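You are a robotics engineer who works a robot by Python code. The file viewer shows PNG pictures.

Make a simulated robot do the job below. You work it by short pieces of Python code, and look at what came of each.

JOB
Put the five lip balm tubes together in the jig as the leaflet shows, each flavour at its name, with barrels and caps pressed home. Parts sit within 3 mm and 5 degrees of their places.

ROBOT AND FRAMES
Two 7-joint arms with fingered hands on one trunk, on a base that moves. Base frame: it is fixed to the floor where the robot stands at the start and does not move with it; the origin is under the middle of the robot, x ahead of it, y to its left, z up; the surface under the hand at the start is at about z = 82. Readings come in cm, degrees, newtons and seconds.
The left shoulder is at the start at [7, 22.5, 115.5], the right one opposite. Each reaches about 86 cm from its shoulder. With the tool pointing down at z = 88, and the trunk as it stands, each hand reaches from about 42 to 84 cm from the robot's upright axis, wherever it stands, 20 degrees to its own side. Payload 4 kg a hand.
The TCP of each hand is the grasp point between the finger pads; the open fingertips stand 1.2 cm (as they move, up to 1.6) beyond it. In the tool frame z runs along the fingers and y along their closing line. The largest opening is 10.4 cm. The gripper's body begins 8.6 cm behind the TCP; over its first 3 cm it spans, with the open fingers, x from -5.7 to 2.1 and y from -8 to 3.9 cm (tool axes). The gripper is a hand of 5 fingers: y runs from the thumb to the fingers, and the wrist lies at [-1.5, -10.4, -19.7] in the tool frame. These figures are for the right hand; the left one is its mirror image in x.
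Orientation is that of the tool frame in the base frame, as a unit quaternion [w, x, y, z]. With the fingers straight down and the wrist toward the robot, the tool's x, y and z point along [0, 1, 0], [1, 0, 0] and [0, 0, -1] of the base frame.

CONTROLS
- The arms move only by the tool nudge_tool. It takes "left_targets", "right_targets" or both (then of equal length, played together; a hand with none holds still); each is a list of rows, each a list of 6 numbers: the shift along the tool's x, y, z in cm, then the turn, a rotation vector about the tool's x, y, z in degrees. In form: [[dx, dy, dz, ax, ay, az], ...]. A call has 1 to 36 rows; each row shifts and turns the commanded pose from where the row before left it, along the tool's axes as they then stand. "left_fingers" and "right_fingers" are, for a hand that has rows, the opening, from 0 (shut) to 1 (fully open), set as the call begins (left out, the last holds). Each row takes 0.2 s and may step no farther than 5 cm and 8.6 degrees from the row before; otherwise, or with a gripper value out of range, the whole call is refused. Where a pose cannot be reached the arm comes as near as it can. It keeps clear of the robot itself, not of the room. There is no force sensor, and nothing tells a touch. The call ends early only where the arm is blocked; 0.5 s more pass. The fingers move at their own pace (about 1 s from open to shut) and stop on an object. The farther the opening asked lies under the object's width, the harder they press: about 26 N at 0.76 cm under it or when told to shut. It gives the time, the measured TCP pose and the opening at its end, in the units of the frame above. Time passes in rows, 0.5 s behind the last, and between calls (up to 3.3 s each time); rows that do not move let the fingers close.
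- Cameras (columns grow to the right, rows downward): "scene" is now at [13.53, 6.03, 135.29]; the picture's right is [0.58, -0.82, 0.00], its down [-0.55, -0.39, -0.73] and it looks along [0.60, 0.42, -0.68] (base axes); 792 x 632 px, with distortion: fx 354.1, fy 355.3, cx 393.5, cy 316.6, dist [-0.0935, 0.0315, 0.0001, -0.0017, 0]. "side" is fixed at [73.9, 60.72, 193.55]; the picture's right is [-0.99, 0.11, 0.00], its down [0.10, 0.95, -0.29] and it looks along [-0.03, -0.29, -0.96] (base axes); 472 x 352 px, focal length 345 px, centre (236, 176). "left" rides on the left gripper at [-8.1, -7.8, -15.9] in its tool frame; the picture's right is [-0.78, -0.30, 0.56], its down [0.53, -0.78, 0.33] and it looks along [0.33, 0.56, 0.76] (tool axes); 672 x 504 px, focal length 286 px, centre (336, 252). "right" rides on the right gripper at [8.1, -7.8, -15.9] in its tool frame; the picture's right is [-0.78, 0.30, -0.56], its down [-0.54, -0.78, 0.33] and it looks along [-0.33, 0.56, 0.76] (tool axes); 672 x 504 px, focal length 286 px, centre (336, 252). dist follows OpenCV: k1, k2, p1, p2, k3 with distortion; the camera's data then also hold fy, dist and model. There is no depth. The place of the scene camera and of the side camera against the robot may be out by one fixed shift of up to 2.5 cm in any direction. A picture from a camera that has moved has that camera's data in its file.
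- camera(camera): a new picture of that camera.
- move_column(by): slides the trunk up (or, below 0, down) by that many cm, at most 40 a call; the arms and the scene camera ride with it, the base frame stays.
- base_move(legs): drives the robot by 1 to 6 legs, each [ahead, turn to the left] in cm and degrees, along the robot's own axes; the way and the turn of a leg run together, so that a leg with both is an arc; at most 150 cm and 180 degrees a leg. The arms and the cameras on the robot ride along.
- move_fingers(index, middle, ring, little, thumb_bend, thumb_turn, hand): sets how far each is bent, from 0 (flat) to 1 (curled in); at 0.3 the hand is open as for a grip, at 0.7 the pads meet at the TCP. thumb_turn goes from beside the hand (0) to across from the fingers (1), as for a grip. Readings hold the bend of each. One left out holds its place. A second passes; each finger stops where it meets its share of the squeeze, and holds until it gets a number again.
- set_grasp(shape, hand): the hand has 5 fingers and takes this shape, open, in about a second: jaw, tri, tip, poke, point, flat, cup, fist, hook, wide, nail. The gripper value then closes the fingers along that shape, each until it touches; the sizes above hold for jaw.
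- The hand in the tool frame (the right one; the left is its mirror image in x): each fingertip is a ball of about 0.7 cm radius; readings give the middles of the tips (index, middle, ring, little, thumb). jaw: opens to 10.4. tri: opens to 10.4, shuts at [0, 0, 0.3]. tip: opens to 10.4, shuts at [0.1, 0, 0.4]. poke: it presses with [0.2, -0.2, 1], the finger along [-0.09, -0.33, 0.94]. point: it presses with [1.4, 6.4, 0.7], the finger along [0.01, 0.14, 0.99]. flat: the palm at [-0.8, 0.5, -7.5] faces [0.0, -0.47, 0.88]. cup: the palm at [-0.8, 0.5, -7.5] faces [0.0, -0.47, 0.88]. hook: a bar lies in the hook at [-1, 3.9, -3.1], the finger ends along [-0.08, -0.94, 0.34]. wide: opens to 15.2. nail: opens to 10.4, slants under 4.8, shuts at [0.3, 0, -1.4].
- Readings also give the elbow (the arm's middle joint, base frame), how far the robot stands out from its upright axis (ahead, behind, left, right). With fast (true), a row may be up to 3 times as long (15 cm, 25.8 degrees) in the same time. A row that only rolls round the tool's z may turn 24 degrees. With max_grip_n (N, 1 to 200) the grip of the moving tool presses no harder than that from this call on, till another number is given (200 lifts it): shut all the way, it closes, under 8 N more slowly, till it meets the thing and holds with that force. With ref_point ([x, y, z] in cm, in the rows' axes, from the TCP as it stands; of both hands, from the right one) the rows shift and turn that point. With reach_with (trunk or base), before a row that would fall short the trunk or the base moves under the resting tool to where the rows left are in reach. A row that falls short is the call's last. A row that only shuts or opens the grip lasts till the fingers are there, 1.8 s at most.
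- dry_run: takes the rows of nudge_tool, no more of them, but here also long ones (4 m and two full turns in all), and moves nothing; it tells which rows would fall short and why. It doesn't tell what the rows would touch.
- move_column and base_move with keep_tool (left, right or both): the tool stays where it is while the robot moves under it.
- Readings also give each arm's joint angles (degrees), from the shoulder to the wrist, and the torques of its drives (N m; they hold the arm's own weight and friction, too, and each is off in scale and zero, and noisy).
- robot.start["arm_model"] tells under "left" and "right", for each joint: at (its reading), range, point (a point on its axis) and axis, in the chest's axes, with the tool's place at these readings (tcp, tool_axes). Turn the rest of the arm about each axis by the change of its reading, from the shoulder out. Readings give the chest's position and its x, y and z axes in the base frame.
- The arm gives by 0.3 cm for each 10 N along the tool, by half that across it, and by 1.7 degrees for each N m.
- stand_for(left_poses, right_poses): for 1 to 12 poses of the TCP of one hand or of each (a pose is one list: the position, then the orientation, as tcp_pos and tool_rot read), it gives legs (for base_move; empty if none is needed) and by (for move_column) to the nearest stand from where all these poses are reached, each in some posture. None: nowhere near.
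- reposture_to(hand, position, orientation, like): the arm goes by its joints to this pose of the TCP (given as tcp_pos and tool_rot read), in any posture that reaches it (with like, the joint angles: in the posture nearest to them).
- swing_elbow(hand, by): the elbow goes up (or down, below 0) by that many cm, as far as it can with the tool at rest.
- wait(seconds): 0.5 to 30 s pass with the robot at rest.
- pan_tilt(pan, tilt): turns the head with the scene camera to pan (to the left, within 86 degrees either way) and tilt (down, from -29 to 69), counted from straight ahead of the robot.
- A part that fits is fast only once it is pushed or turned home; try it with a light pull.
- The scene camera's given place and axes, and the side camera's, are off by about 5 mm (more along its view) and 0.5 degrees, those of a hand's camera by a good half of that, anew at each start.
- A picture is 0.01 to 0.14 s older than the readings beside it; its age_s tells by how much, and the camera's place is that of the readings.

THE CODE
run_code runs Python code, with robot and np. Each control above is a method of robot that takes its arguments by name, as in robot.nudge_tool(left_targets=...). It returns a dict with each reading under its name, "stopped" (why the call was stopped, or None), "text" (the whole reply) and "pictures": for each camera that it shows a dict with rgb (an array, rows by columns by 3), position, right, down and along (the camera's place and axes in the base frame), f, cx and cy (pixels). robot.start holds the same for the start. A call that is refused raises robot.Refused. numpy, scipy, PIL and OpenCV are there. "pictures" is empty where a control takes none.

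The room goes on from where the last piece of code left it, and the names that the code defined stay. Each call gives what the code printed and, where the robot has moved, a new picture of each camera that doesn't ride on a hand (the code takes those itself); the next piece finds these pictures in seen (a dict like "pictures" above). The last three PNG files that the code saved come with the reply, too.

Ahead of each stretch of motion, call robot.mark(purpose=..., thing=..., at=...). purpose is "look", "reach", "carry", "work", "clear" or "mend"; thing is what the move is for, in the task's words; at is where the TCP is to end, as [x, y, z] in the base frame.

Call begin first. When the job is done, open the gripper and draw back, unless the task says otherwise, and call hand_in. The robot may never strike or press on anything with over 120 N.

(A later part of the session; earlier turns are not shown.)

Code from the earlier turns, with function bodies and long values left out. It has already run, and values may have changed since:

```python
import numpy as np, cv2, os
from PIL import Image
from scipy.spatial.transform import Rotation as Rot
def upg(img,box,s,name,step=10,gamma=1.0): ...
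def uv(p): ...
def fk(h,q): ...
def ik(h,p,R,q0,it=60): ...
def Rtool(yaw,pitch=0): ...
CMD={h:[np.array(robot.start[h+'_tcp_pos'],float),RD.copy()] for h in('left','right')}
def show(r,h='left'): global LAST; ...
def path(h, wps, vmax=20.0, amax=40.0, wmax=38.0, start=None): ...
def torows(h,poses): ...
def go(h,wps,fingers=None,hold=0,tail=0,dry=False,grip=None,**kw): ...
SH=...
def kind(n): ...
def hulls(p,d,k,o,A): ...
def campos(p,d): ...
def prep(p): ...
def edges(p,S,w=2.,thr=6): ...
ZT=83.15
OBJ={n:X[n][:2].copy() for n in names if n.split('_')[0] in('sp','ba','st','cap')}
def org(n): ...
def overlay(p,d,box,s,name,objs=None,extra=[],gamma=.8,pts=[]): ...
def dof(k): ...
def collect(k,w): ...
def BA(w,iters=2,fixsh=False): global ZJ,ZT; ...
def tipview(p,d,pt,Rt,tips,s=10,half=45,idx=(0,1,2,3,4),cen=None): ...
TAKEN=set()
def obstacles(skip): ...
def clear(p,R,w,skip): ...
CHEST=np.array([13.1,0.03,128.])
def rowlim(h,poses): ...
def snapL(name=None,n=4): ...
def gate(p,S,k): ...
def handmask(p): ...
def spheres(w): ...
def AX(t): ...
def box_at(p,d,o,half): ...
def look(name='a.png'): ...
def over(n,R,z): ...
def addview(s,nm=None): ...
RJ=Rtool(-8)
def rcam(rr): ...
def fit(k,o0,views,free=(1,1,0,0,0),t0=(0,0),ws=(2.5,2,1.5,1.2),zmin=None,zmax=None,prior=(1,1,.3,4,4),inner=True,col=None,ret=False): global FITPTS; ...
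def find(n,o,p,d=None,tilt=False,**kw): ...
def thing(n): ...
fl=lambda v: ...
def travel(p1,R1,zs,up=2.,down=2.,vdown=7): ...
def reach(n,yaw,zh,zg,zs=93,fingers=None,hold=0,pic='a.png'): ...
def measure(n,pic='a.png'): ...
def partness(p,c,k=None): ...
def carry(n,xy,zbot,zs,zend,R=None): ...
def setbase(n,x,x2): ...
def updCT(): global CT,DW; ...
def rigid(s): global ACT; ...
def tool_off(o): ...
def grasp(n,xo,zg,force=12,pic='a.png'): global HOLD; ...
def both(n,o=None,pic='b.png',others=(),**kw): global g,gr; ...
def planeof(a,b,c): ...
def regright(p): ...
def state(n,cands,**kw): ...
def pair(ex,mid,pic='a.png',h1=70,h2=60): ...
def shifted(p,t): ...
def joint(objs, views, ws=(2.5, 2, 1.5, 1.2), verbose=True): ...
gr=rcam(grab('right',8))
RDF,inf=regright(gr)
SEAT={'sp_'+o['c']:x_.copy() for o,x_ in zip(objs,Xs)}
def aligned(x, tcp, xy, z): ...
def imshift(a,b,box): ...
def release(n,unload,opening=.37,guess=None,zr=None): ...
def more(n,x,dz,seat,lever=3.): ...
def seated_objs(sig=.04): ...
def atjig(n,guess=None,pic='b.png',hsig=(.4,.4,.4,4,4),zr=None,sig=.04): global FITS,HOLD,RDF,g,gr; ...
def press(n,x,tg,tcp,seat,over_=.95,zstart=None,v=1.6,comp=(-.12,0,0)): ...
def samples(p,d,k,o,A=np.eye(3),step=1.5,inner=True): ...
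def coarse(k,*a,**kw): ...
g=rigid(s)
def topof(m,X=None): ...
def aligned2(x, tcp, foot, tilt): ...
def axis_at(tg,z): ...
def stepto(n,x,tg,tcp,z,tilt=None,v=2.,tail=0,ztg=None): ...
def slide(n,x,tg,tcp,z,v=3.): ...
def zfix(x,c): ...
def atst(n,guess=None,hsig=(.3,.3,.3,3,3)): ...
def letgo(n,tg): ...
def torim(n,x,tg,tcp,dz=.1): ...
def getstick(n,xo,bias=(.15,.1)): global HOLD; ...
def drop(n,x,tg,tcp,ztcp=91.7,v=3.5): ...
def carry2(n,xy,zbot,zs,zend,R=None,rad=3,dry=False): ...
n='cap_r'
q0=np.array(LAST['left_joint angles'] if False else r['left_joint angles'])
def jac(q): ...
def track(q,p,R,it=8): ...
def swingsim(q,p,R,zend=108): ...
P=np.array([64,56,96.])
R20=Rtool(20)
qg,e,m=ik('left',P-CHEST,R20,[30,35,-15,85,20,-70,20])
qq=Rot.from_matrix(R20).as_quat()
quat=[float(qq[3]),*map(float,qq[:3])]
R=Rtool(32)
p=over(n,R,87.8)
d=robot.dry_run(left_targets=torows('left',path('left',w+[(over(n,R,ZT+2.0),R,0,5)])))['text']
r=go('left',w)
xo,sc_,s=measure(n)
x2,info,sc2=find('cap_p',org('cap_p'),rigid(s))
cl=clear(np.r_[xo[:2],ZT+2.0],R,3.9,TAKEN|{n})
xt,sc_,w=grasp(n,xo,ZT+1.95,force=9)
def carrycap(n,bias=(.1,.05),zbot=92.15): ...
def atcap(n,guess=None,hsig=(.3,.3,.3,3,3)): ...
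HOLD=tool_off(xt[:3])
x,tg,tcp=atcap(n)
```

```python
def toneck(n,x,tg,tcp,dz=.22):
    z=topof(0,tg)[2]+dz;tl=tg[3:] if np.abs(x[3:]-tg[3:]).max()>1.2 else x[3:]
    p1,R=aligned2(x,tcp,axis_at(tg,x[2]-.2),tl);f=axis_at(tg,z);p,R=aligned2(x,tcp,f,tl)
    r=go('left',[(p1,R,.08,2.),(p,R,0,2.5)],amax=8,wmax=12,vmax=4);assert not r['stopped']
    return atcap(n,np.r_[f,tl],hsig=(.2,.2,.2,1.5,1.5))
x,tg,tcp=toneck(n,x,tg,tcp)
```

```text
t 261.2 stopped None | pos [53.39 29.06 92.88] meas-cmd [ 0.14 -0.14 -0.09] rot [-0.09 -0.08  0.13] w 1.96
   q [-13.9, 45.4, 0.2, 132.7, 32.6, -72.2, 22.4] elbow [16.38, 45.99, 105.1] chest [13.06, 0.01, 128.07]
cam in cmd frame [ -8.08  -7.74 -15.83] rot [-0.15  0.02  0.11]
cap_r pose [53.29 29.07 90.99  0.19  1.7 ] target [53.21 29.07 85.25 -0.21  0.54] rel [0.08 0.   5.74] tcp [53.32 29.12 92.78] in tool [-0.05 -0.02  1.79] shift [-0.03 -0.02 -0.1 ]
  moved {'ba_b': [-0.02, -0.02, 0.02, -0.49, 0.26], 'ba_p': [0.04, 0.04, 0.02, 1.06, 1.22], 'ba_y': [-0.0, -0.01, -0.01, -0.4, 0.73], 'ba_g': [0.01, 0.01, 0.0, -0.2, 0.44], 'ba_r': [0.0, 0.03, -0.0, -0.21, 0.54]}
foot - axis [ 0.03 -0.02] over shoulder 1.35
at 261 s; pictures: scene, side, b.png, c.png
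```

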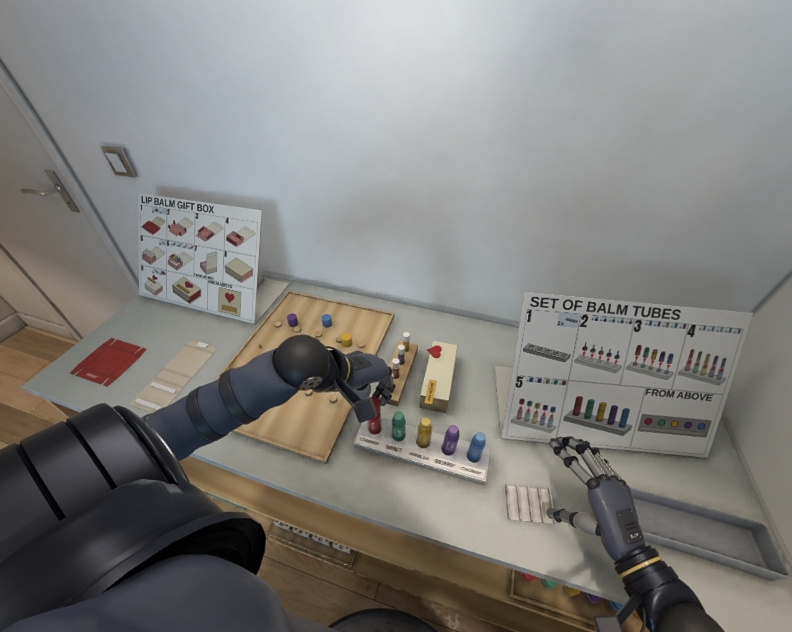

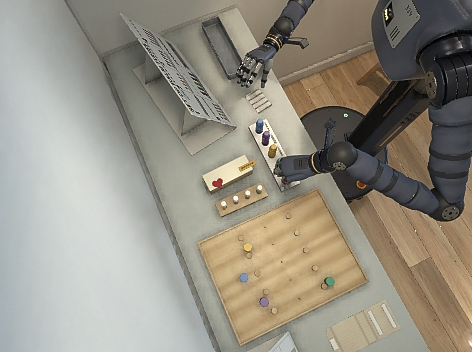

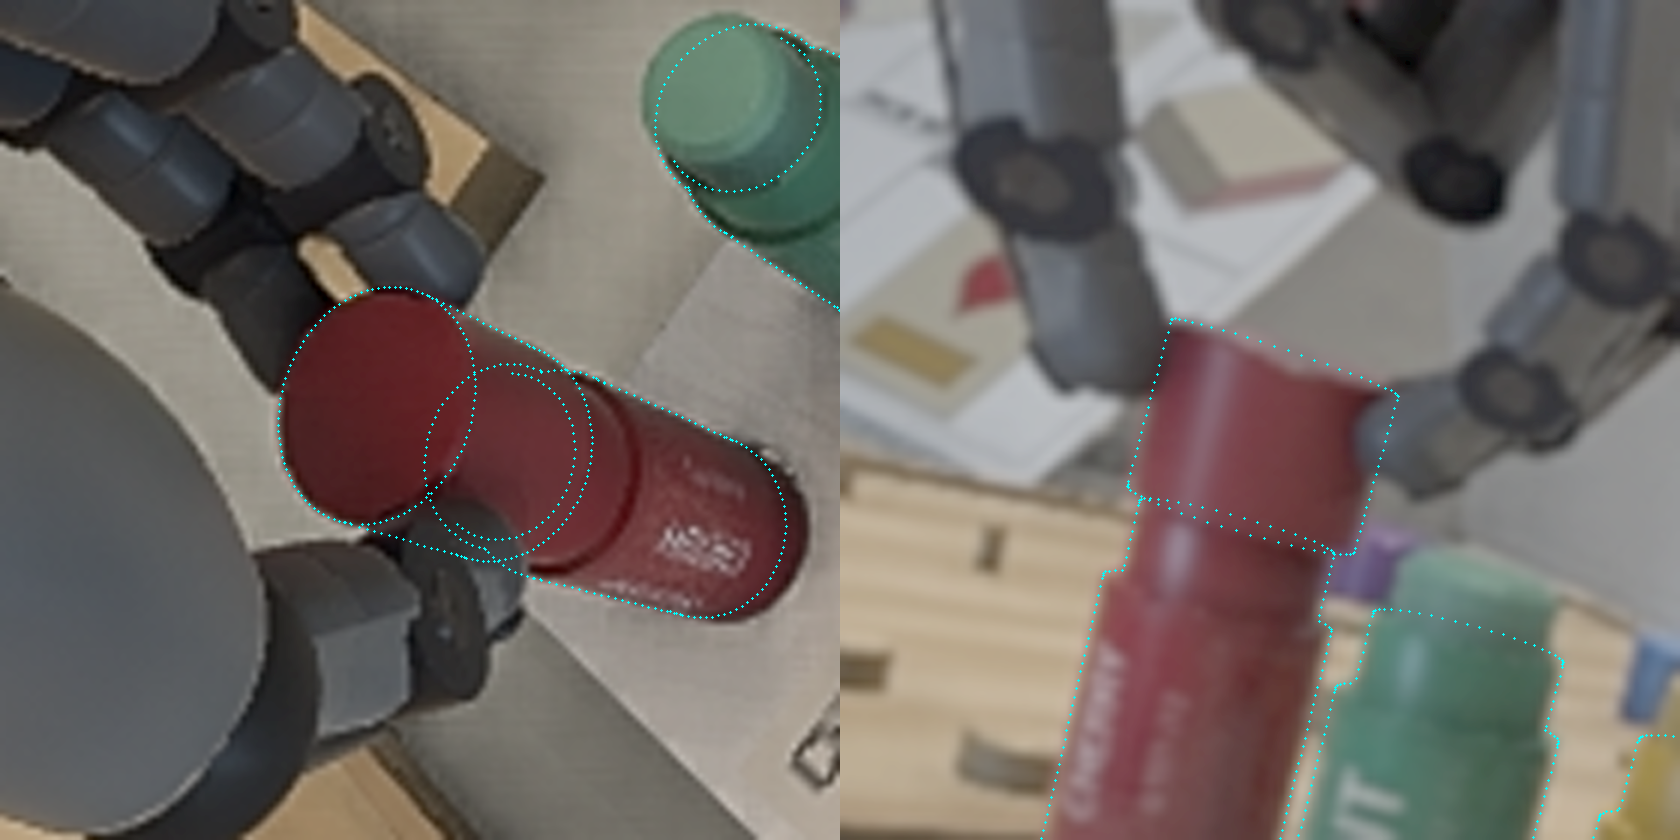

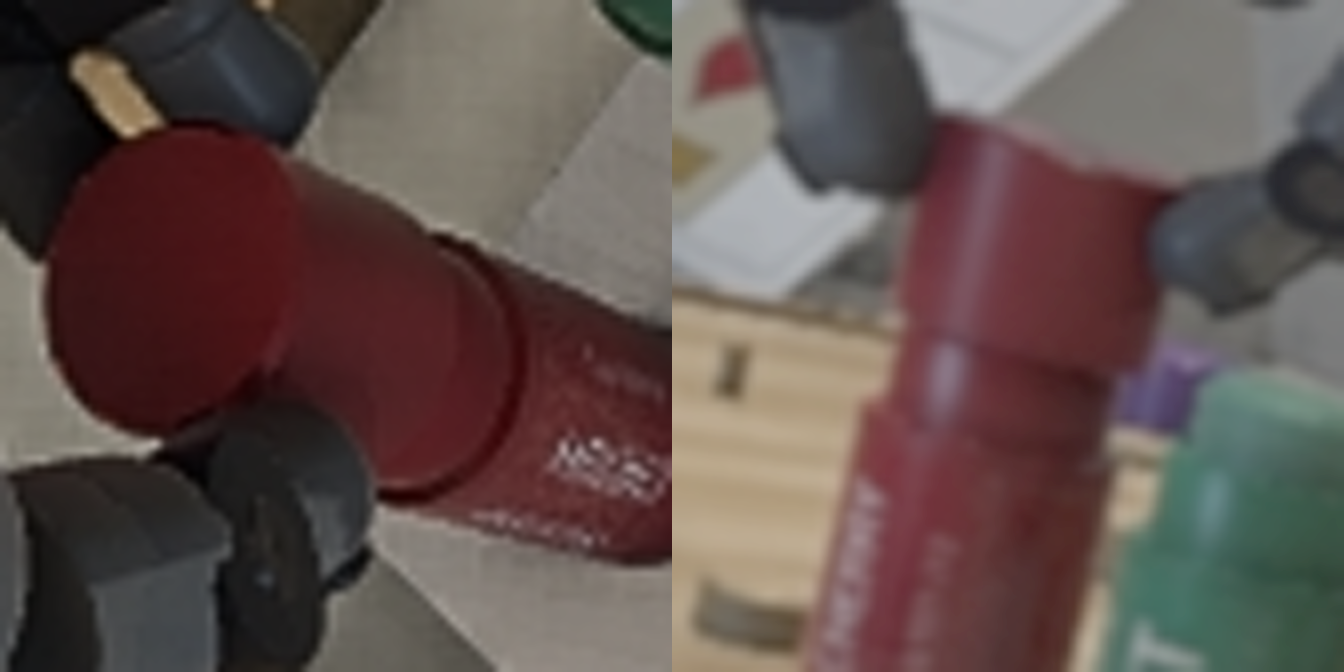

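```python
def presscap(n,x,tg,tcp,over_=1.2,comp=(-.15,0,0),v=1.6):
    seat=tg[2]+SH['aH'];tl=tg[3:]
    p1,R=aligned2(x,tcp,axis_at(tg,x[2]-.08),tl);pm,_=aligned2(x,tcp,axis_at(tg,seat+.3),tl);p2,_=aligned2(x,tcp,axis_at(tg,seat),tl)
    robot.mark(purpose='work',thing=thing(n),at=fl(p2))
    r=go('left',[(p1,R,.03,1.5),(pm,R,.05,v),(p2+comp-np.r_[0,0,over_],R,0,v)],amax=8,wmax=15,vmax=3,grip=200,fingers=0,tail=1);print('torques',r['left_joint torques'],r['left_fingertips'])
    return atcap(n,np.r_[axis_at(tg,seat+.05),tl],hsig=(.2,.2,.3,3,3))
x,tg,tcp=presscap(n,x,tg,tcp)
```

```text
t 263.7 stopped None | pos [53.26 28.86 91.85] meas-cmd [ 0.23 -0.36  1.43] rot [ 0.3  -1.35 -0.11] w 1.77
   q [-17.0, 44.0, 0.4, 132.0, 29.7, -67.2, 21.4] elbow [14.96, 45.41, 104.83] chest [12.9, -0.18, 128.02]
torques [-5.37, 6.08, -2.14, -3.03, -0.01, -2.18, -0.24] [[-1.0, 1.63, 0.49], [0.97, 1.58, 0.18], [2.62, -0.54, -6.61], [3.71, -0.62, -7.15], [-0.12, -1.44, 0.13]]
cam in cmd frame [ -8.42  -8.08 -17.15] rot [ 0.08 -1.4  -0.04]
cap_r pose [53.25 29.09 90.55 13.87 -0.35] target [53.22 29.03 85.25 -1.2   0.12] rel [0.02 0.06 5.3 ] tcp [53.24 28.9  91.63] in tool [ 0.19 -0.07  1.08] shift [ 0.12 -0.12  0.35]
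  moved {'ba_b': [-0.01, 0.01, 0.02, -0.23, 0.47], 'ba_p': [0.04, 0.04, 0.02, 0.79, 1.03], 'ba_y': [0.01, 0.03, -0.0, 0.02, 0.53], 'ba_g': [-0.01, -0.01, -0.01, -0.21, 0.68], 'ba_r': [0.02, -0.01, -0.01, -1.2, 0.12]}
foot - axis [ 0.01 -0.05] over shoulder 0.91
at 264 s; pictures: scene, side, b.png, c.png
```

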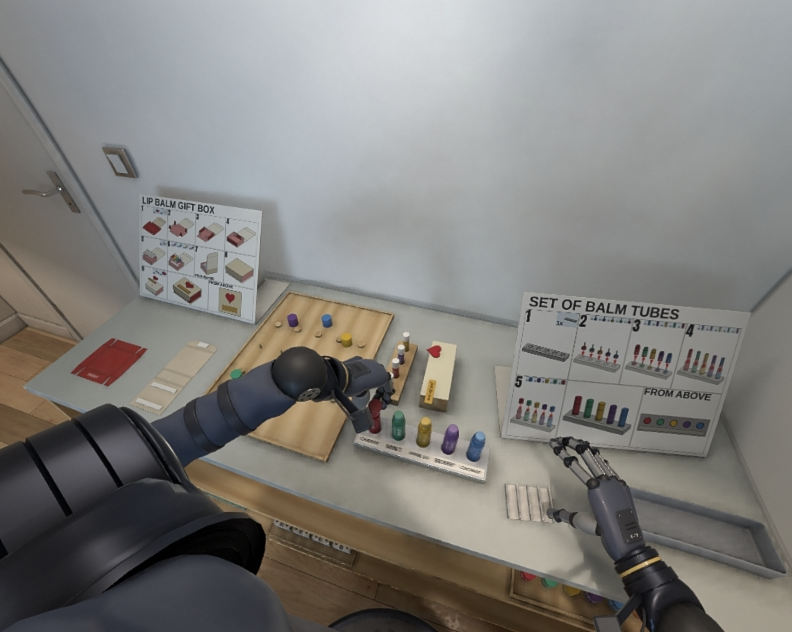

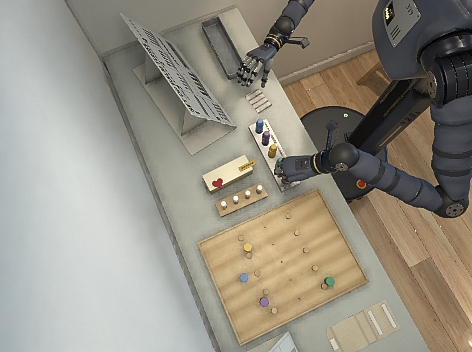

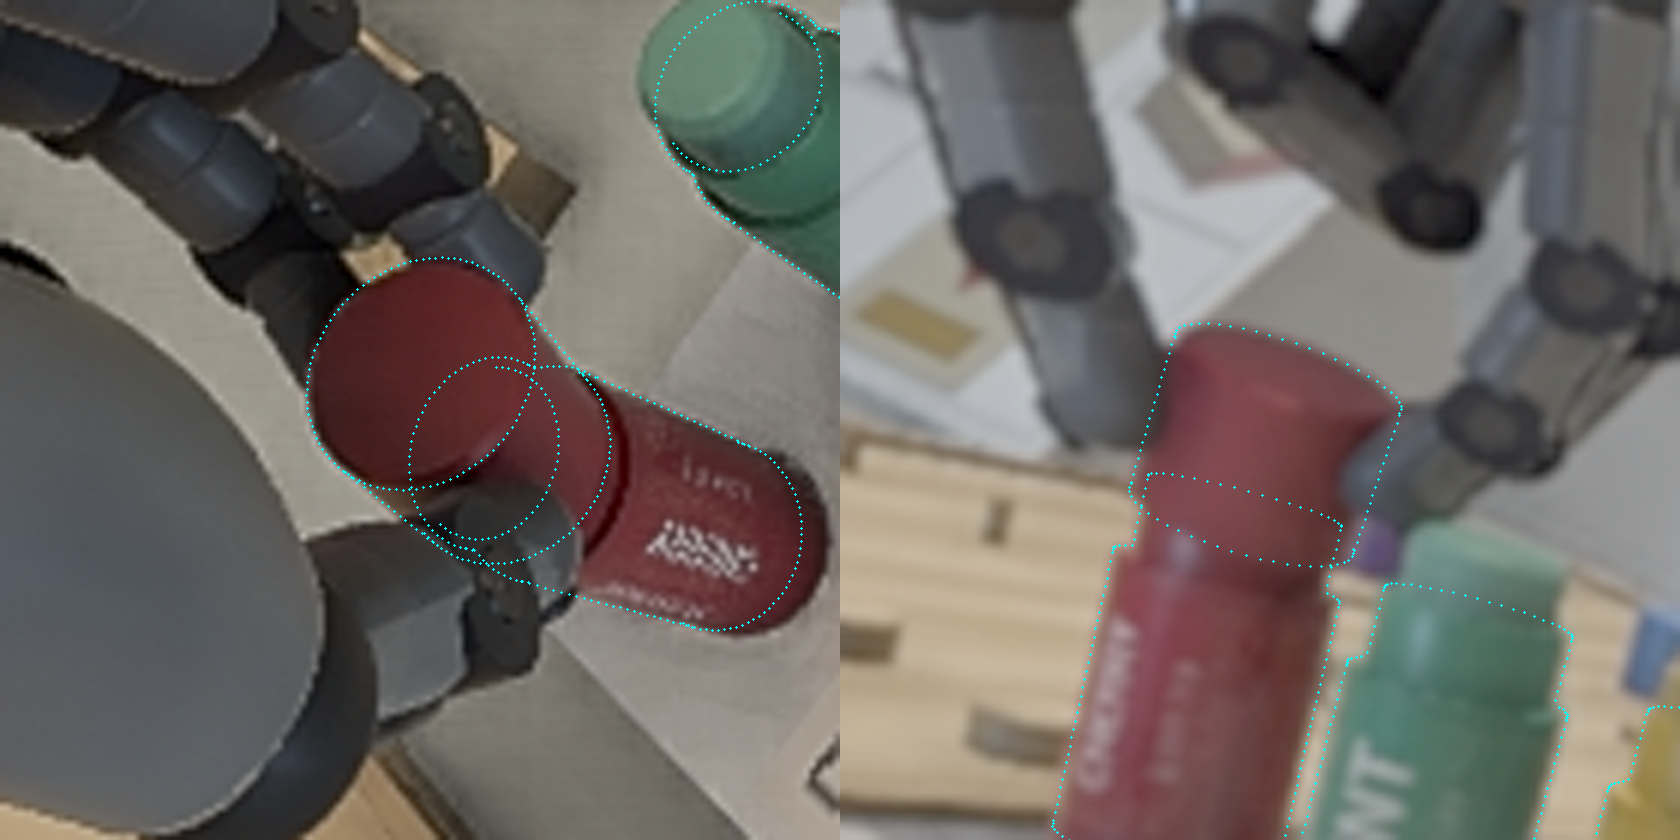

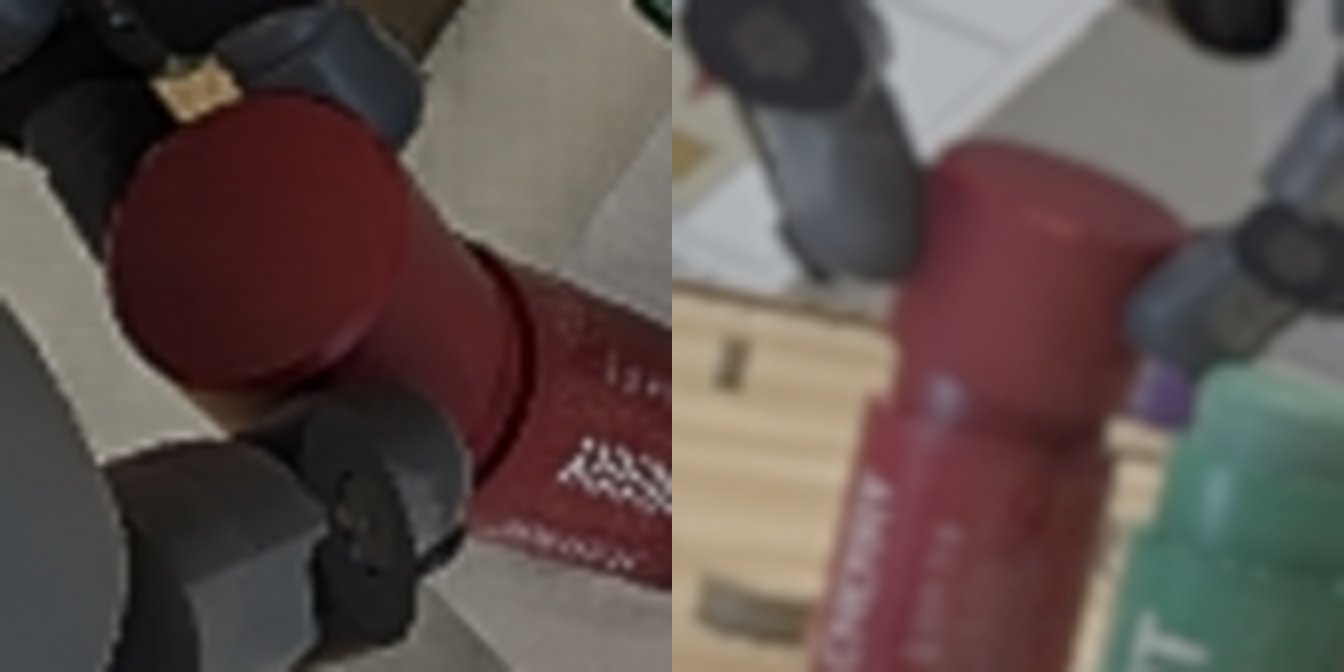

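```python
robot.mark(purpose='mend',thing=thing(n),at=fl(tcp+[0,0,.5]))
off=np.array([.07,-.08,-.19]);R0=CMD['left'][1];tg=SEAT['ba_r'].copy()
pu=tcp-off
tl_free=x[3:]+[-.3,1.35];Rc=AX(tg[3:])@AX(tl_free).T
f=axis_at(tg,topof(0,tg)[2]+.28)
pl=f+Rc@(tcp-x[:3])-off
print(CMD['left'][0],pu,pl)
w=[(pu+[0,0,.1],None,.05,3),(pl,Rc@R0,0,1.2)]
print(robot.dry_run(left_targets=torows('left',path('left',w,amax=8,wmax=14,vmax=3)))['text'])
r=go('left',w,amax=8,wmax=14,vmax=3,grip=12,fingers=0)
x,tg,tcp=atcap(n,np.r_[f,tg[3:]],hsig=(.3,.3,.3,4,4))
```

```text
[53.03 29.22 90.42] [53.17 28.98 91.82] [53.17 29.23 92.41]
every row is in reach
left fingertips at the last pose, as now bent (base frame): [[54.6, 28.0, 92.4], [54.8, 29.9, 92.1], [52.9, 33.4, 98.2], [52.9, 34.6, 98.4], [51.7, 29.3, 92.2]]
t 267.5 stopped None | pos [53.12 29.15 92.43] meas-cmd [-0.05 -0.08  0.02] rot [-0.1   0.02 -0.15] w 1.81
   q [-22.5, 45.3, 9.8, 127.7, 49.5, -58.3, 16.6] elbow [13.18, 45.94, 106.08] chest [12.99, -0.24, 128.14]
cam in cmd frame [ -7.96  -8.12 -15.98] rot [-0.08  0.12 -0.06]
cap_r pose [53.07 28.93 90.81 -3.55  0.64] target [53.19 29.03 85.26  0.29 -0.63] rel [-0.12 -0.1   5.55] tcp [53.02 29.1  92.32] in tool [ 0.21 -0.02  1.5 ] shift [-0.01 -0.17 -0.08]
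  moved {'ba_b': [0.0, 0.01, 0.02, 0.33, -0.05], 'ba_p': [0.03, 0.01, 0.02, 0.74, 1.32], 'ba_y': [0.03, 0.02, 0.01, -0.05, 0.38], 'ba_g': [0.01, 0.04, -0.01, -0.14, 0.39], 'ba_r': [-0.01, -0.01, 0.0, 0.29, -0.63]}
foot - axis [-0.06 -0.07] over shoulder 1.17
at 267 s; pictures: scene, side, b.png, c.png
```

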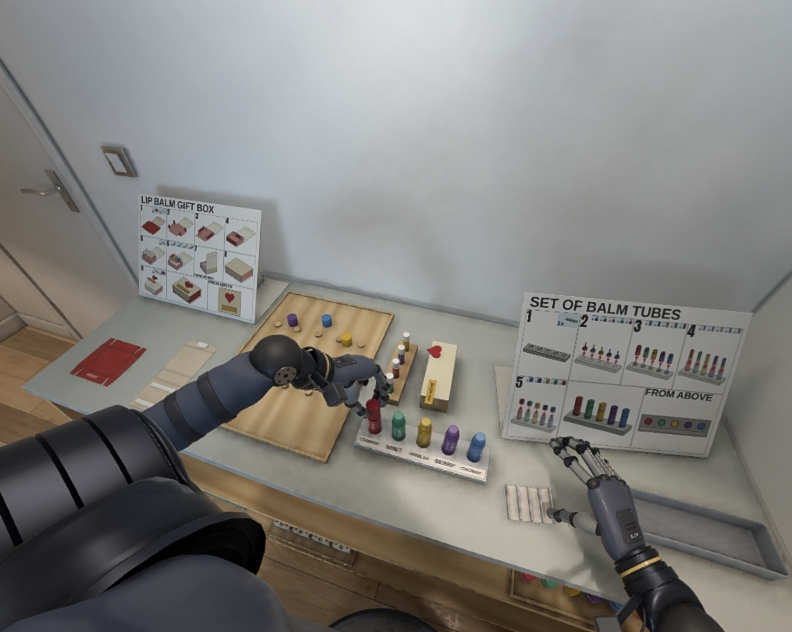

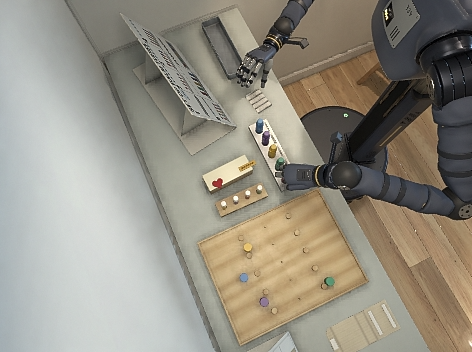

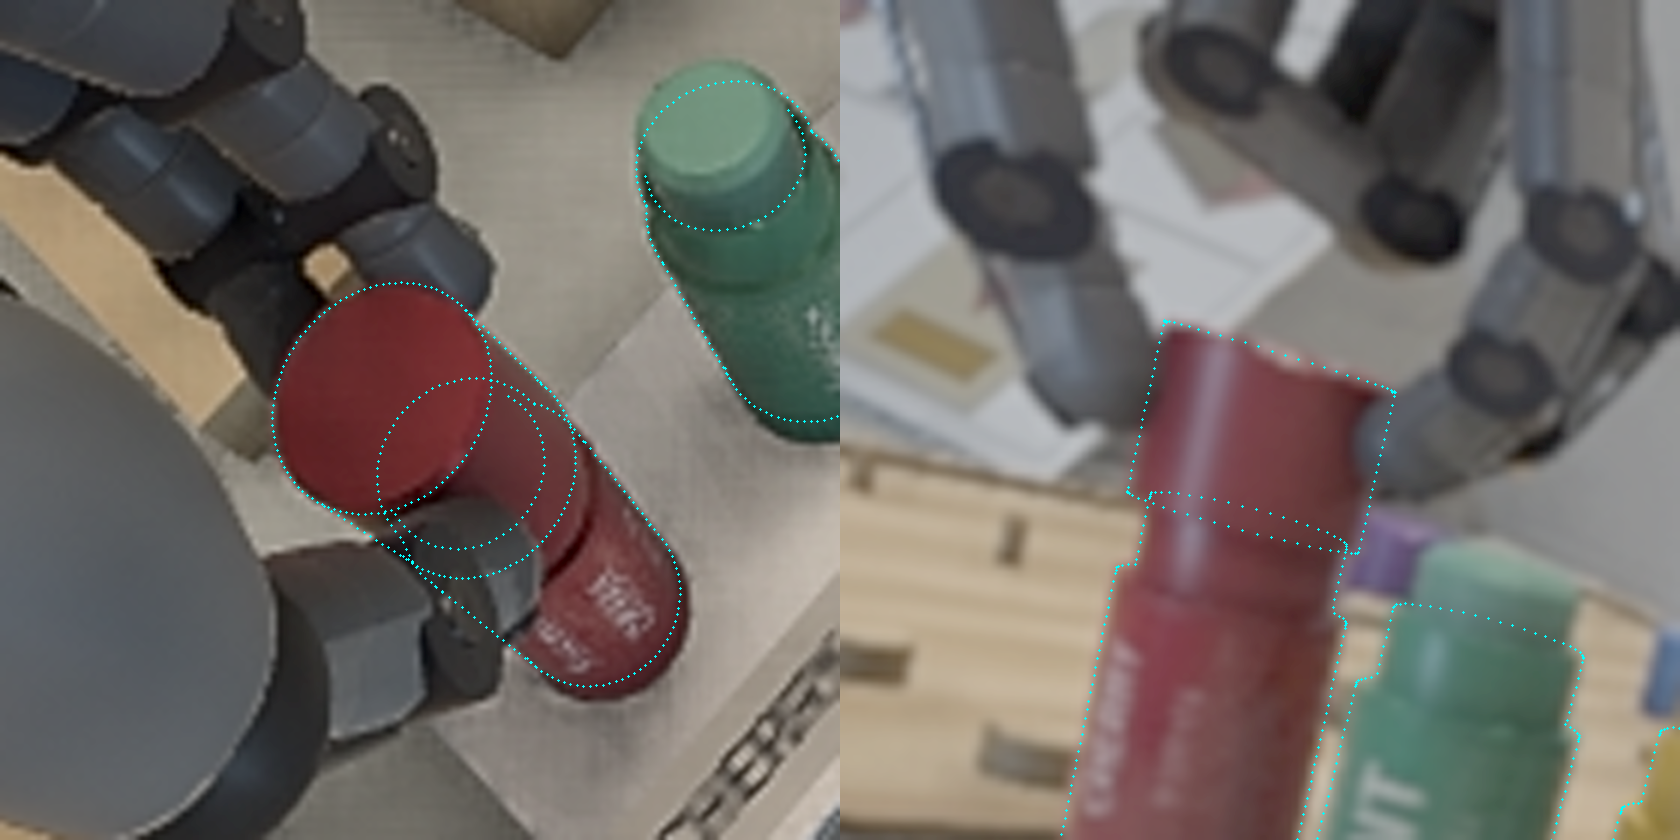

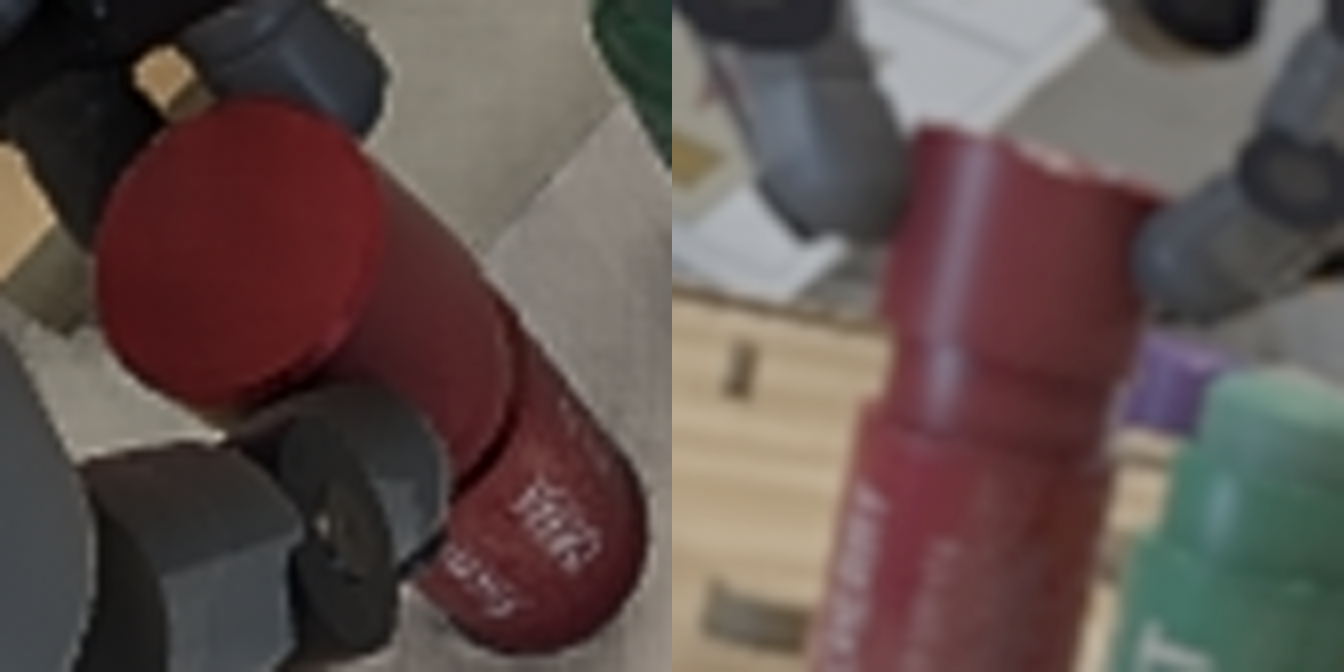

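```python
tl=np.array([-1.2,.3]);f=x[:3]+[.04,.02,-.42]
p,R=aligned2(x,tcp,f,tl)
r=go('left',[(p,R,0,1.)],amax=6,wmax=6,vmax=2)
x,tg,tcp=atcap(n,np.r_[f,tl],hsig=(.2,.2,.3,3,3))
```

```text
t 268.6 stopped None | pos [53.22 29.11 91.95] meas-cmd [ 0.02 -0.08 -0.05] rot [-0.5   0.07 -0.14] w 1.81
   q [-21.8, 44.8, 8.2, 128.1, 46.2, -58.8, 17.2] elbow [13.4, 45.99, 105.65] chest [13.0, -0.24, 128.14]
cam in cmd frame [ -7.89  -8.08 -16.  ] rot [-0.4   0.04 -0.  ]
cap_r pose [53.23 28.94 90.35 -1.55  0.33] target [53.23 29.02 85.25  0.26  0.14] rel [ 0.   -0.07  5.1 ] tcp [53.17 29.06 91.88] in tool [ 0.21 -0.02  1.52] shift [ 0.06 -0.16 -0.1 ]
  moved {'ba_b': [-0.01, 0.01, 0.03, -0.05, 0.4], 'ba_p': [0.01, 0.0, 0.01, 0.47, 1.56], 'ba_y': [0.03, 0.03, 0.0, -0.17, 0.54], 'ba_g': [0.03, 0.04, 0.0, -0.25, 0.32], 'ba_r': [0.02, -0.02, -0.01, 0.26, 0.14]}
foot - axis [-0.01 -0.05] over shoulder 0.72
at 269 s; pictures: scene, side, b.png, c.png
```

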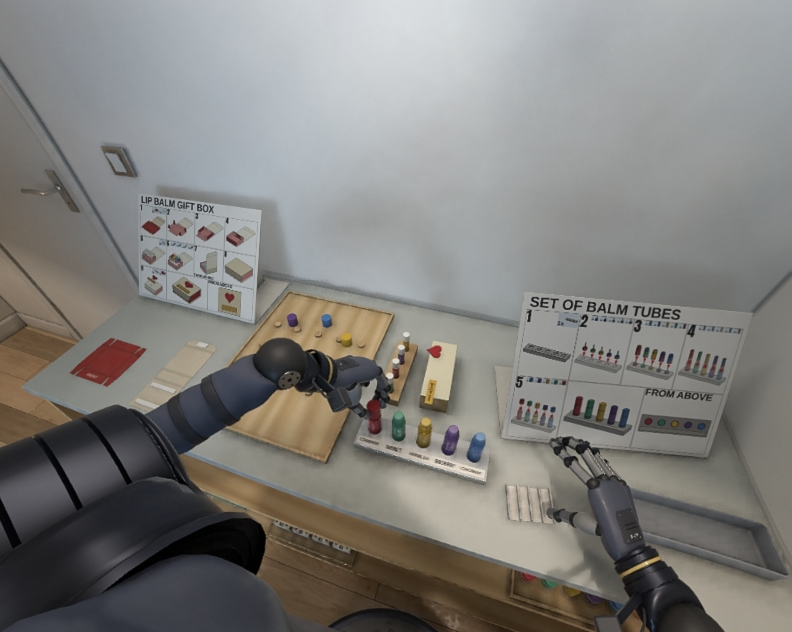

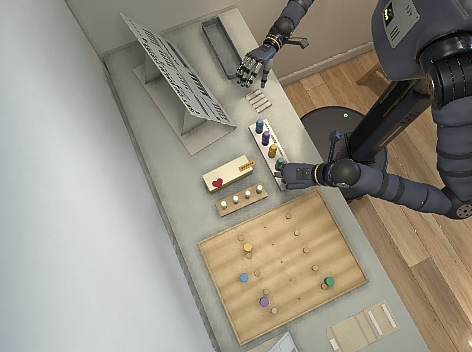

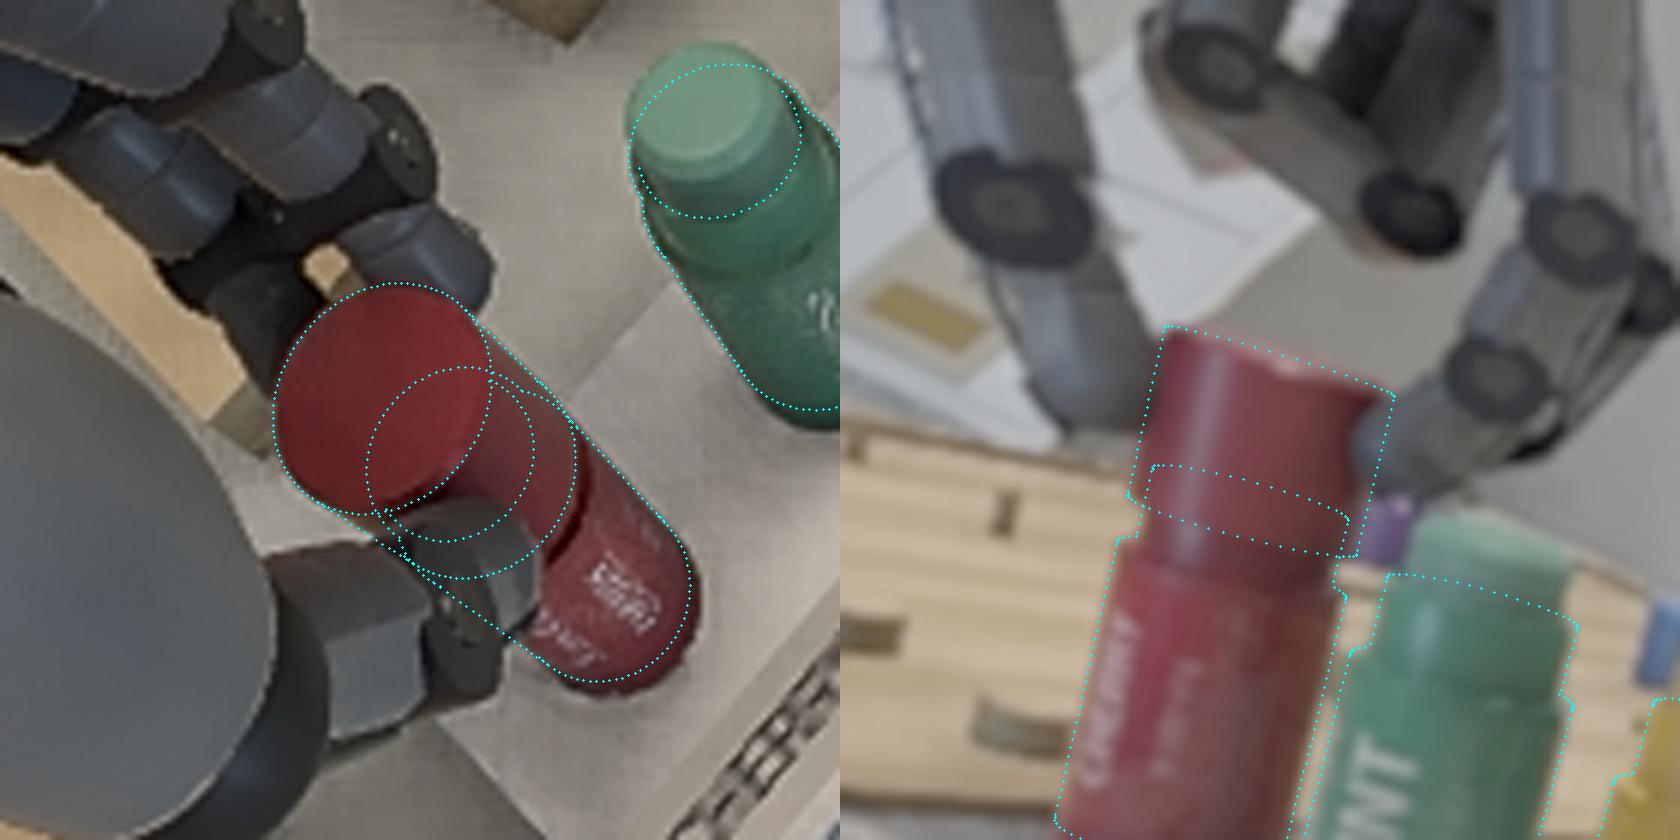

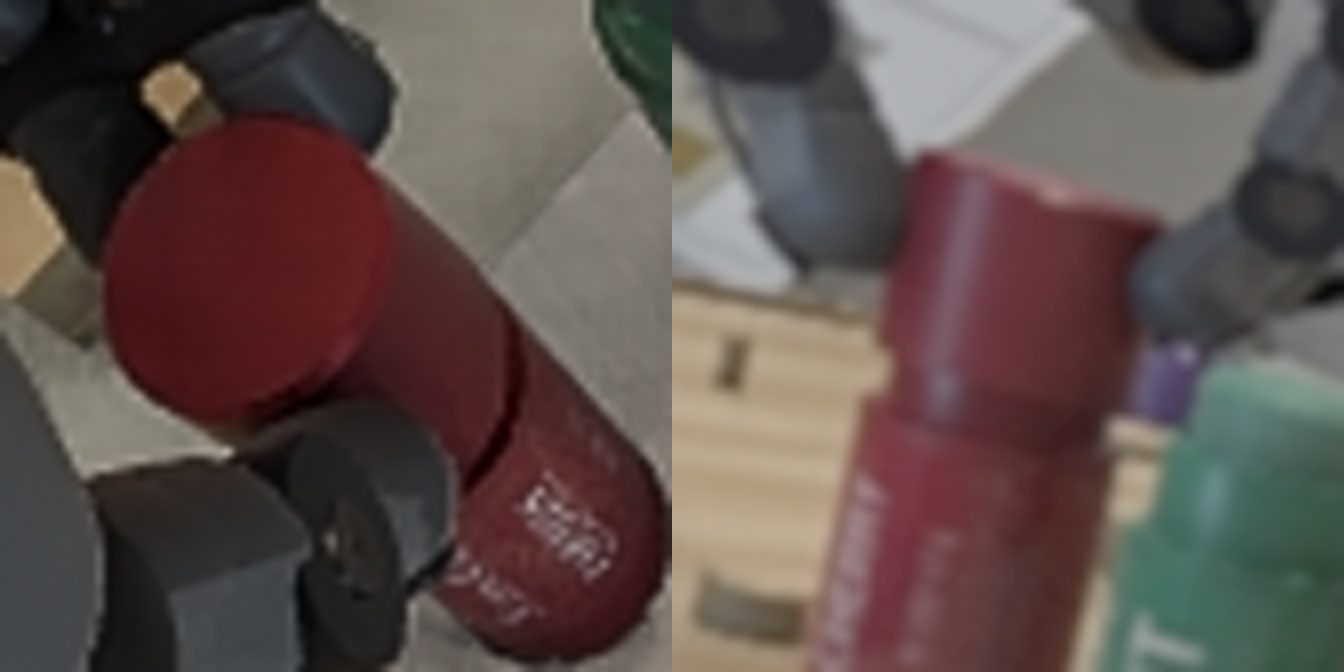

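```python
def presscap(n,x,tg,tcp,over_=1.2,comp=(-.12,.12,0),v=1.6):
    seat=tg[2]+SH['aH'];tl=(tg[3:]+x[3:])/2
    pm,R=aligned2(x,tcp,np.r_[x[:2],min(x[2]-.1,seat+.3)],tl);p2,_=aligned2(x,tcp,np.r_[x[:2],seat],tl)
    robot.mark(purpose='work',thing=thing(n),at=fl(p2))
    r=go('left',[(pm,R,.05,v),(p2+comp-np.r_[0,0,over_],R,0,v)],amax=8,wmax=15,vmax=3,grip=200,fingers=0,tail=1);print('torques',r['left_joint torques'],r['left_fingertips'])
    return atcap(n,np.r_[axis_at(tg,seat+.05),tl],hsig=(.2,.2,.3,3,3))
x,tg,tcp=presscap(n,x,tg,tcp)
```

```text
t 270.8 stopped None | pos [53.24 29.1  91.18] meas-cmd [ 0.16 -0.19  1.1 ] rot [ 0.05 -1.15 -0.06] w 1.61
   q [-22.4, 43.8, 7.0, 127.5, 43.1, -57.0, 16.5] elbow [12.87, 45.26, 105.34] chest [12.88, -0.13, 128.01]
torques [-3.67, 6.23, -1.02, -0.88, -0.17, -1.4, -0.29] [[-0.95, 1.69, 0.32], [1.08, 1.55, 0.29], [2.44, -0.38, -6.63], [3.66, -0.65, -6.98], [-0.21, -1.42, 0.2]]
cam in cmd frame [ -8.43  -8.09 -16.76] rot [ 0.19 -1.17 -0.03]
cap_r pose [53.29 28.96 89.63  0.67  0.16] target [53.24 29.   85.25 -0.04  0.89] rel [ 0.05 -0.04  4.38] tcp [53.18 29.04 90.96] in tool [0.17 0.01 1.32] shift [ 0.06 -0.15  0.24]
  moved {'ba_b': [-0.0, 0.02, 0.02, 0.2, -0.0], 'ba_p': [0.01, 0.0, 0.01, 0.47, 1.32], 'ba_y': [0.02, 0.02, -0.01, -0.03, 0.51], 'ba_g': [0.03, 0.03, -0.0, -0.02, 0.44], 'ba_r': [0.04, -0.04, -0.0, -0.04, 0.89]}
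foot - axis [-0.02 -0.05] over shoulder -0.01
at 271 s; pictures: scene, side, b.png, c.png
```

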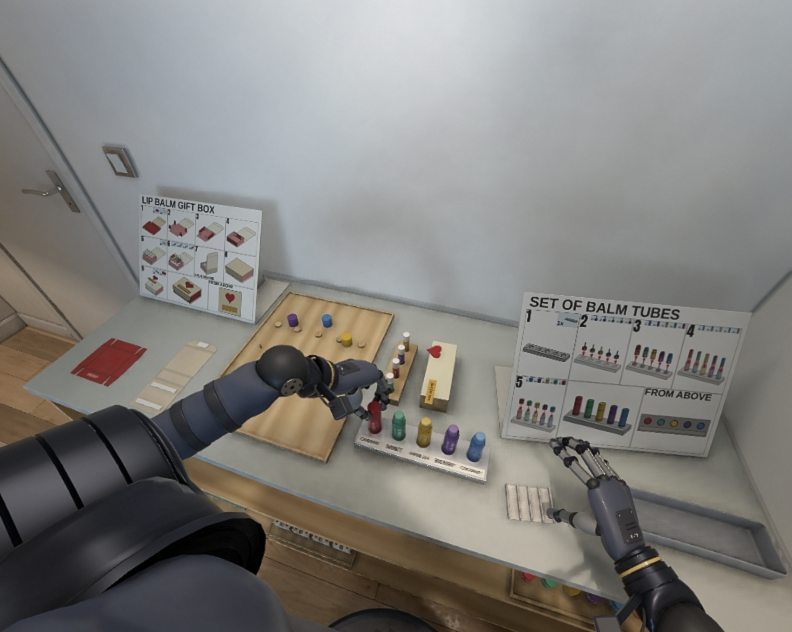

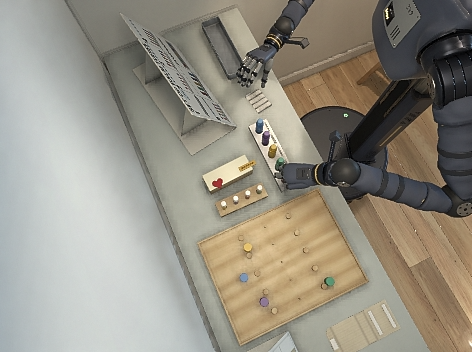

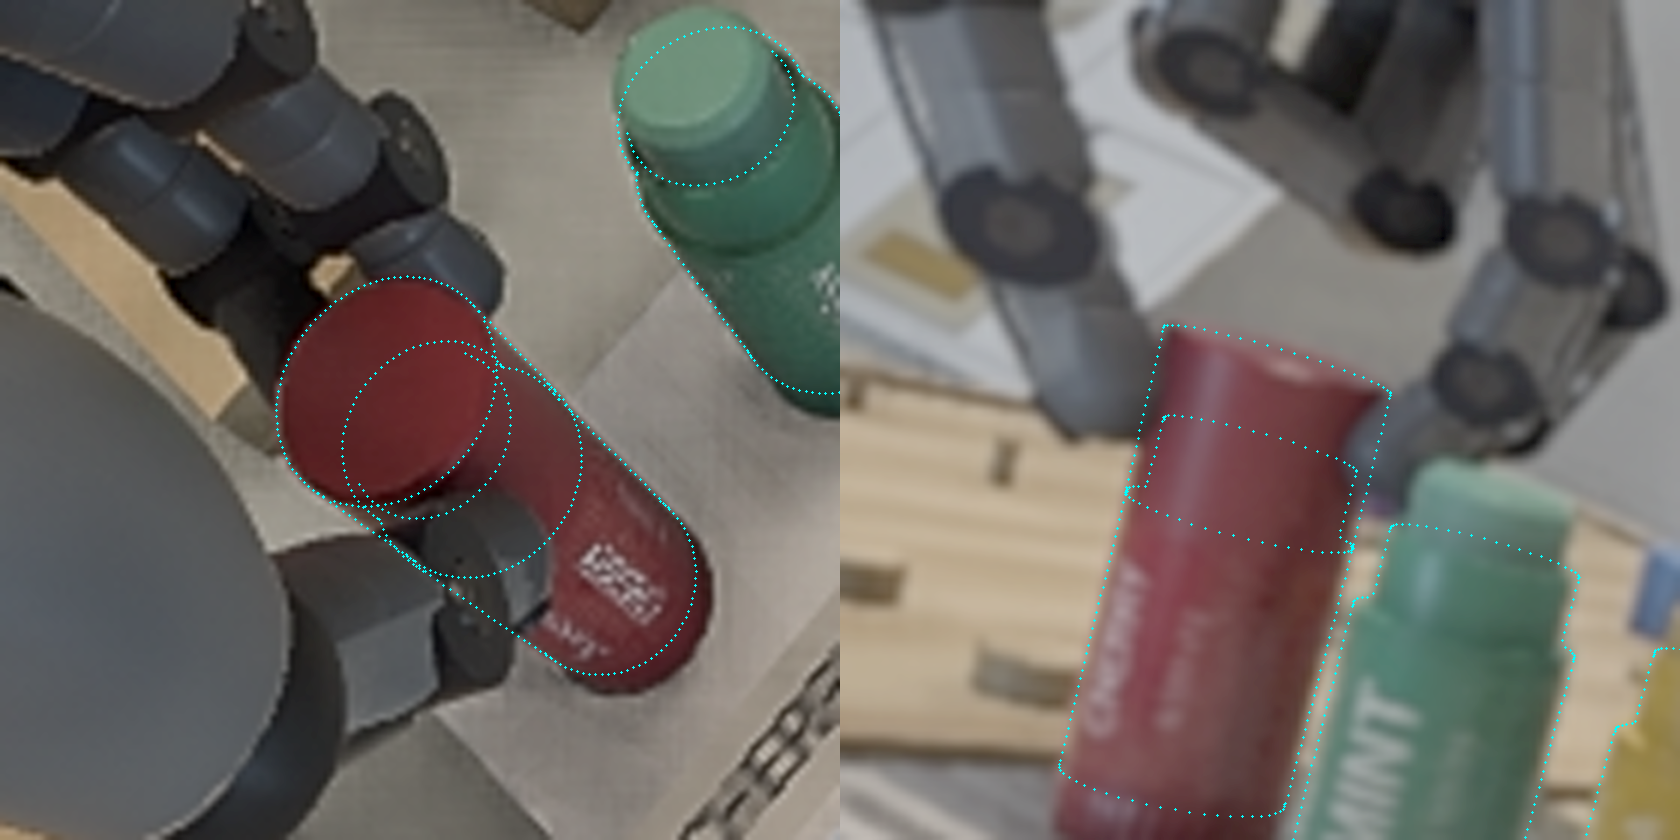

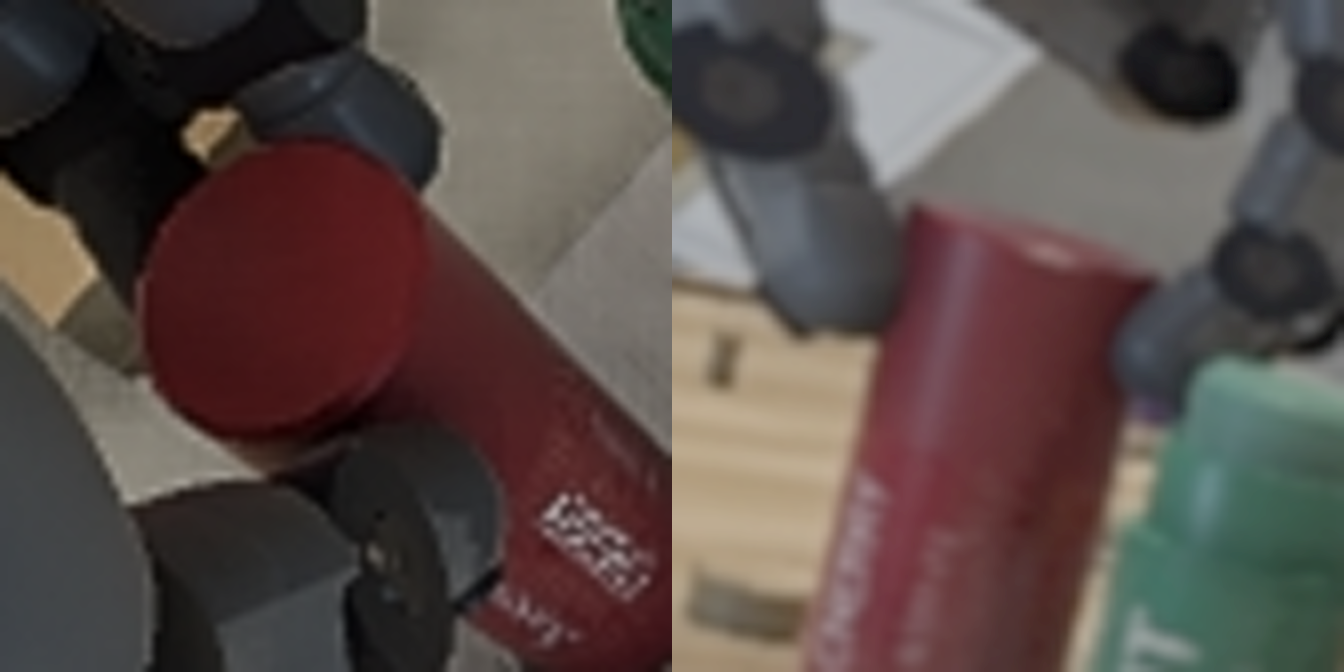

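```python
def relcap(n,x,unload=1.05,back=(.1,-.1)):
    p=CMD['left'][0]+np.r_[back,unload];robot.mark(purpose='clear',thing=thing(n),at=fl(p+[0,0,3]))
    r=go('left',[(p,None,0,4)],amax=20)
    r=go('left',[],fingers=.37,hold=1)
    x,tg,tcp=atcap(n,x,hsig=(.15,.15,.2,2,2));SEAT[n]=x.copy();SEAT['ba_'+n[-1]]=tg.copy();return x,tg,tcp
x,tg,tcp=relcap(n,x)
assert abs(x[2]-tg[2]-SH['aH'])<.08
for m in ('cap_g','cap_y','cap_p','cap_b'):
    print(m,[(yaw,round(float(clear(over(m,Rtool(yaw),ZT+2.05),Rtool(yaw),3.9,TAKEN|{m})[0]),2)) for yaw in (-8,0,10,20,30,40,50)])
```

```text
t 271.7 stopped None | pos [53.26 29.22 91.25] meas-cmd [0.08 0.03 0.12] rot [ 0.27 -0.35 -0.05] w 1.57
   q [-21.9, 44.2, 7.1, 127.8, 43.5, -58.2, 17.0] elbow [13.3, 45.64, 105.39] chest [13.07, 0.06, 127.97]
t 273.2 stopped None | pos [53.25 29.03 91.01] meas-cmd [ 0.07 -0.16 -0.12] rot [ 0.13 -0.02 -0.09] w 3.98
   q [-21.9, 44.2, 6.9, 127.6, 43.5, -58.1, 17.0] elbow [13.09, 45.3, 105.68] chest [13.12, 0.09, 127.98]
cam in cmd frame [ -7.99  -8.11 -15.81] rot [ 0.05 -0.02  0.01]
cap_r pose [53.29 29.03 89.59 -0.33  0.51] target [53.24 29.02 85.25 -0.19  0.66] rel [0.05 0.02 4.33] tcp [53.11 29.13 90.91] in tool [0.17 0.11 1.33] shift [ 0.04 -0.09 -0.13]
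  moved {'ba_b': [-0.02, -0.0, 0.02, 0.28, 0.16], 'ba_p': [-0.01, -0.02, 0.01, 0.49, 1.52], 'ba_y': [0.03, 0.01, -0.01, -0.21, 0.36], 'ba_g': [0.03, 0.04, -0.01, -0.1, 0.37], 'ba_r': [0.03, -0.02, -0.0, -0.19, 0.66]}
foot - axis [0. 0.] over shoulder -0.06
cap_g [(-8, 0.59), (0, 0.51), (10, 0.5), (20, 0.5), (30, 0.5), (40, 0.5), (50, 0.5)]
cap_y [(-8, 1.01), (0, 1.31), (10, 1.67), (20, 1.35), (30, 1.05), (40, 0.78), (50, 0.58)]
cap_p [(-8, 1.27), (0, 1.58), (10, 1.62), (20, 1.25), (30, 0.91), (40, 0.63), (50, 0.47)]
cap_b [(-8, 0.8), (0, 0.68), (10, 0.64), (20, 0.71), (30, 0.9), (40, 1.19), (50, 1.56)]
at 273 s; pictures: scene, side, b.png, c.png
```

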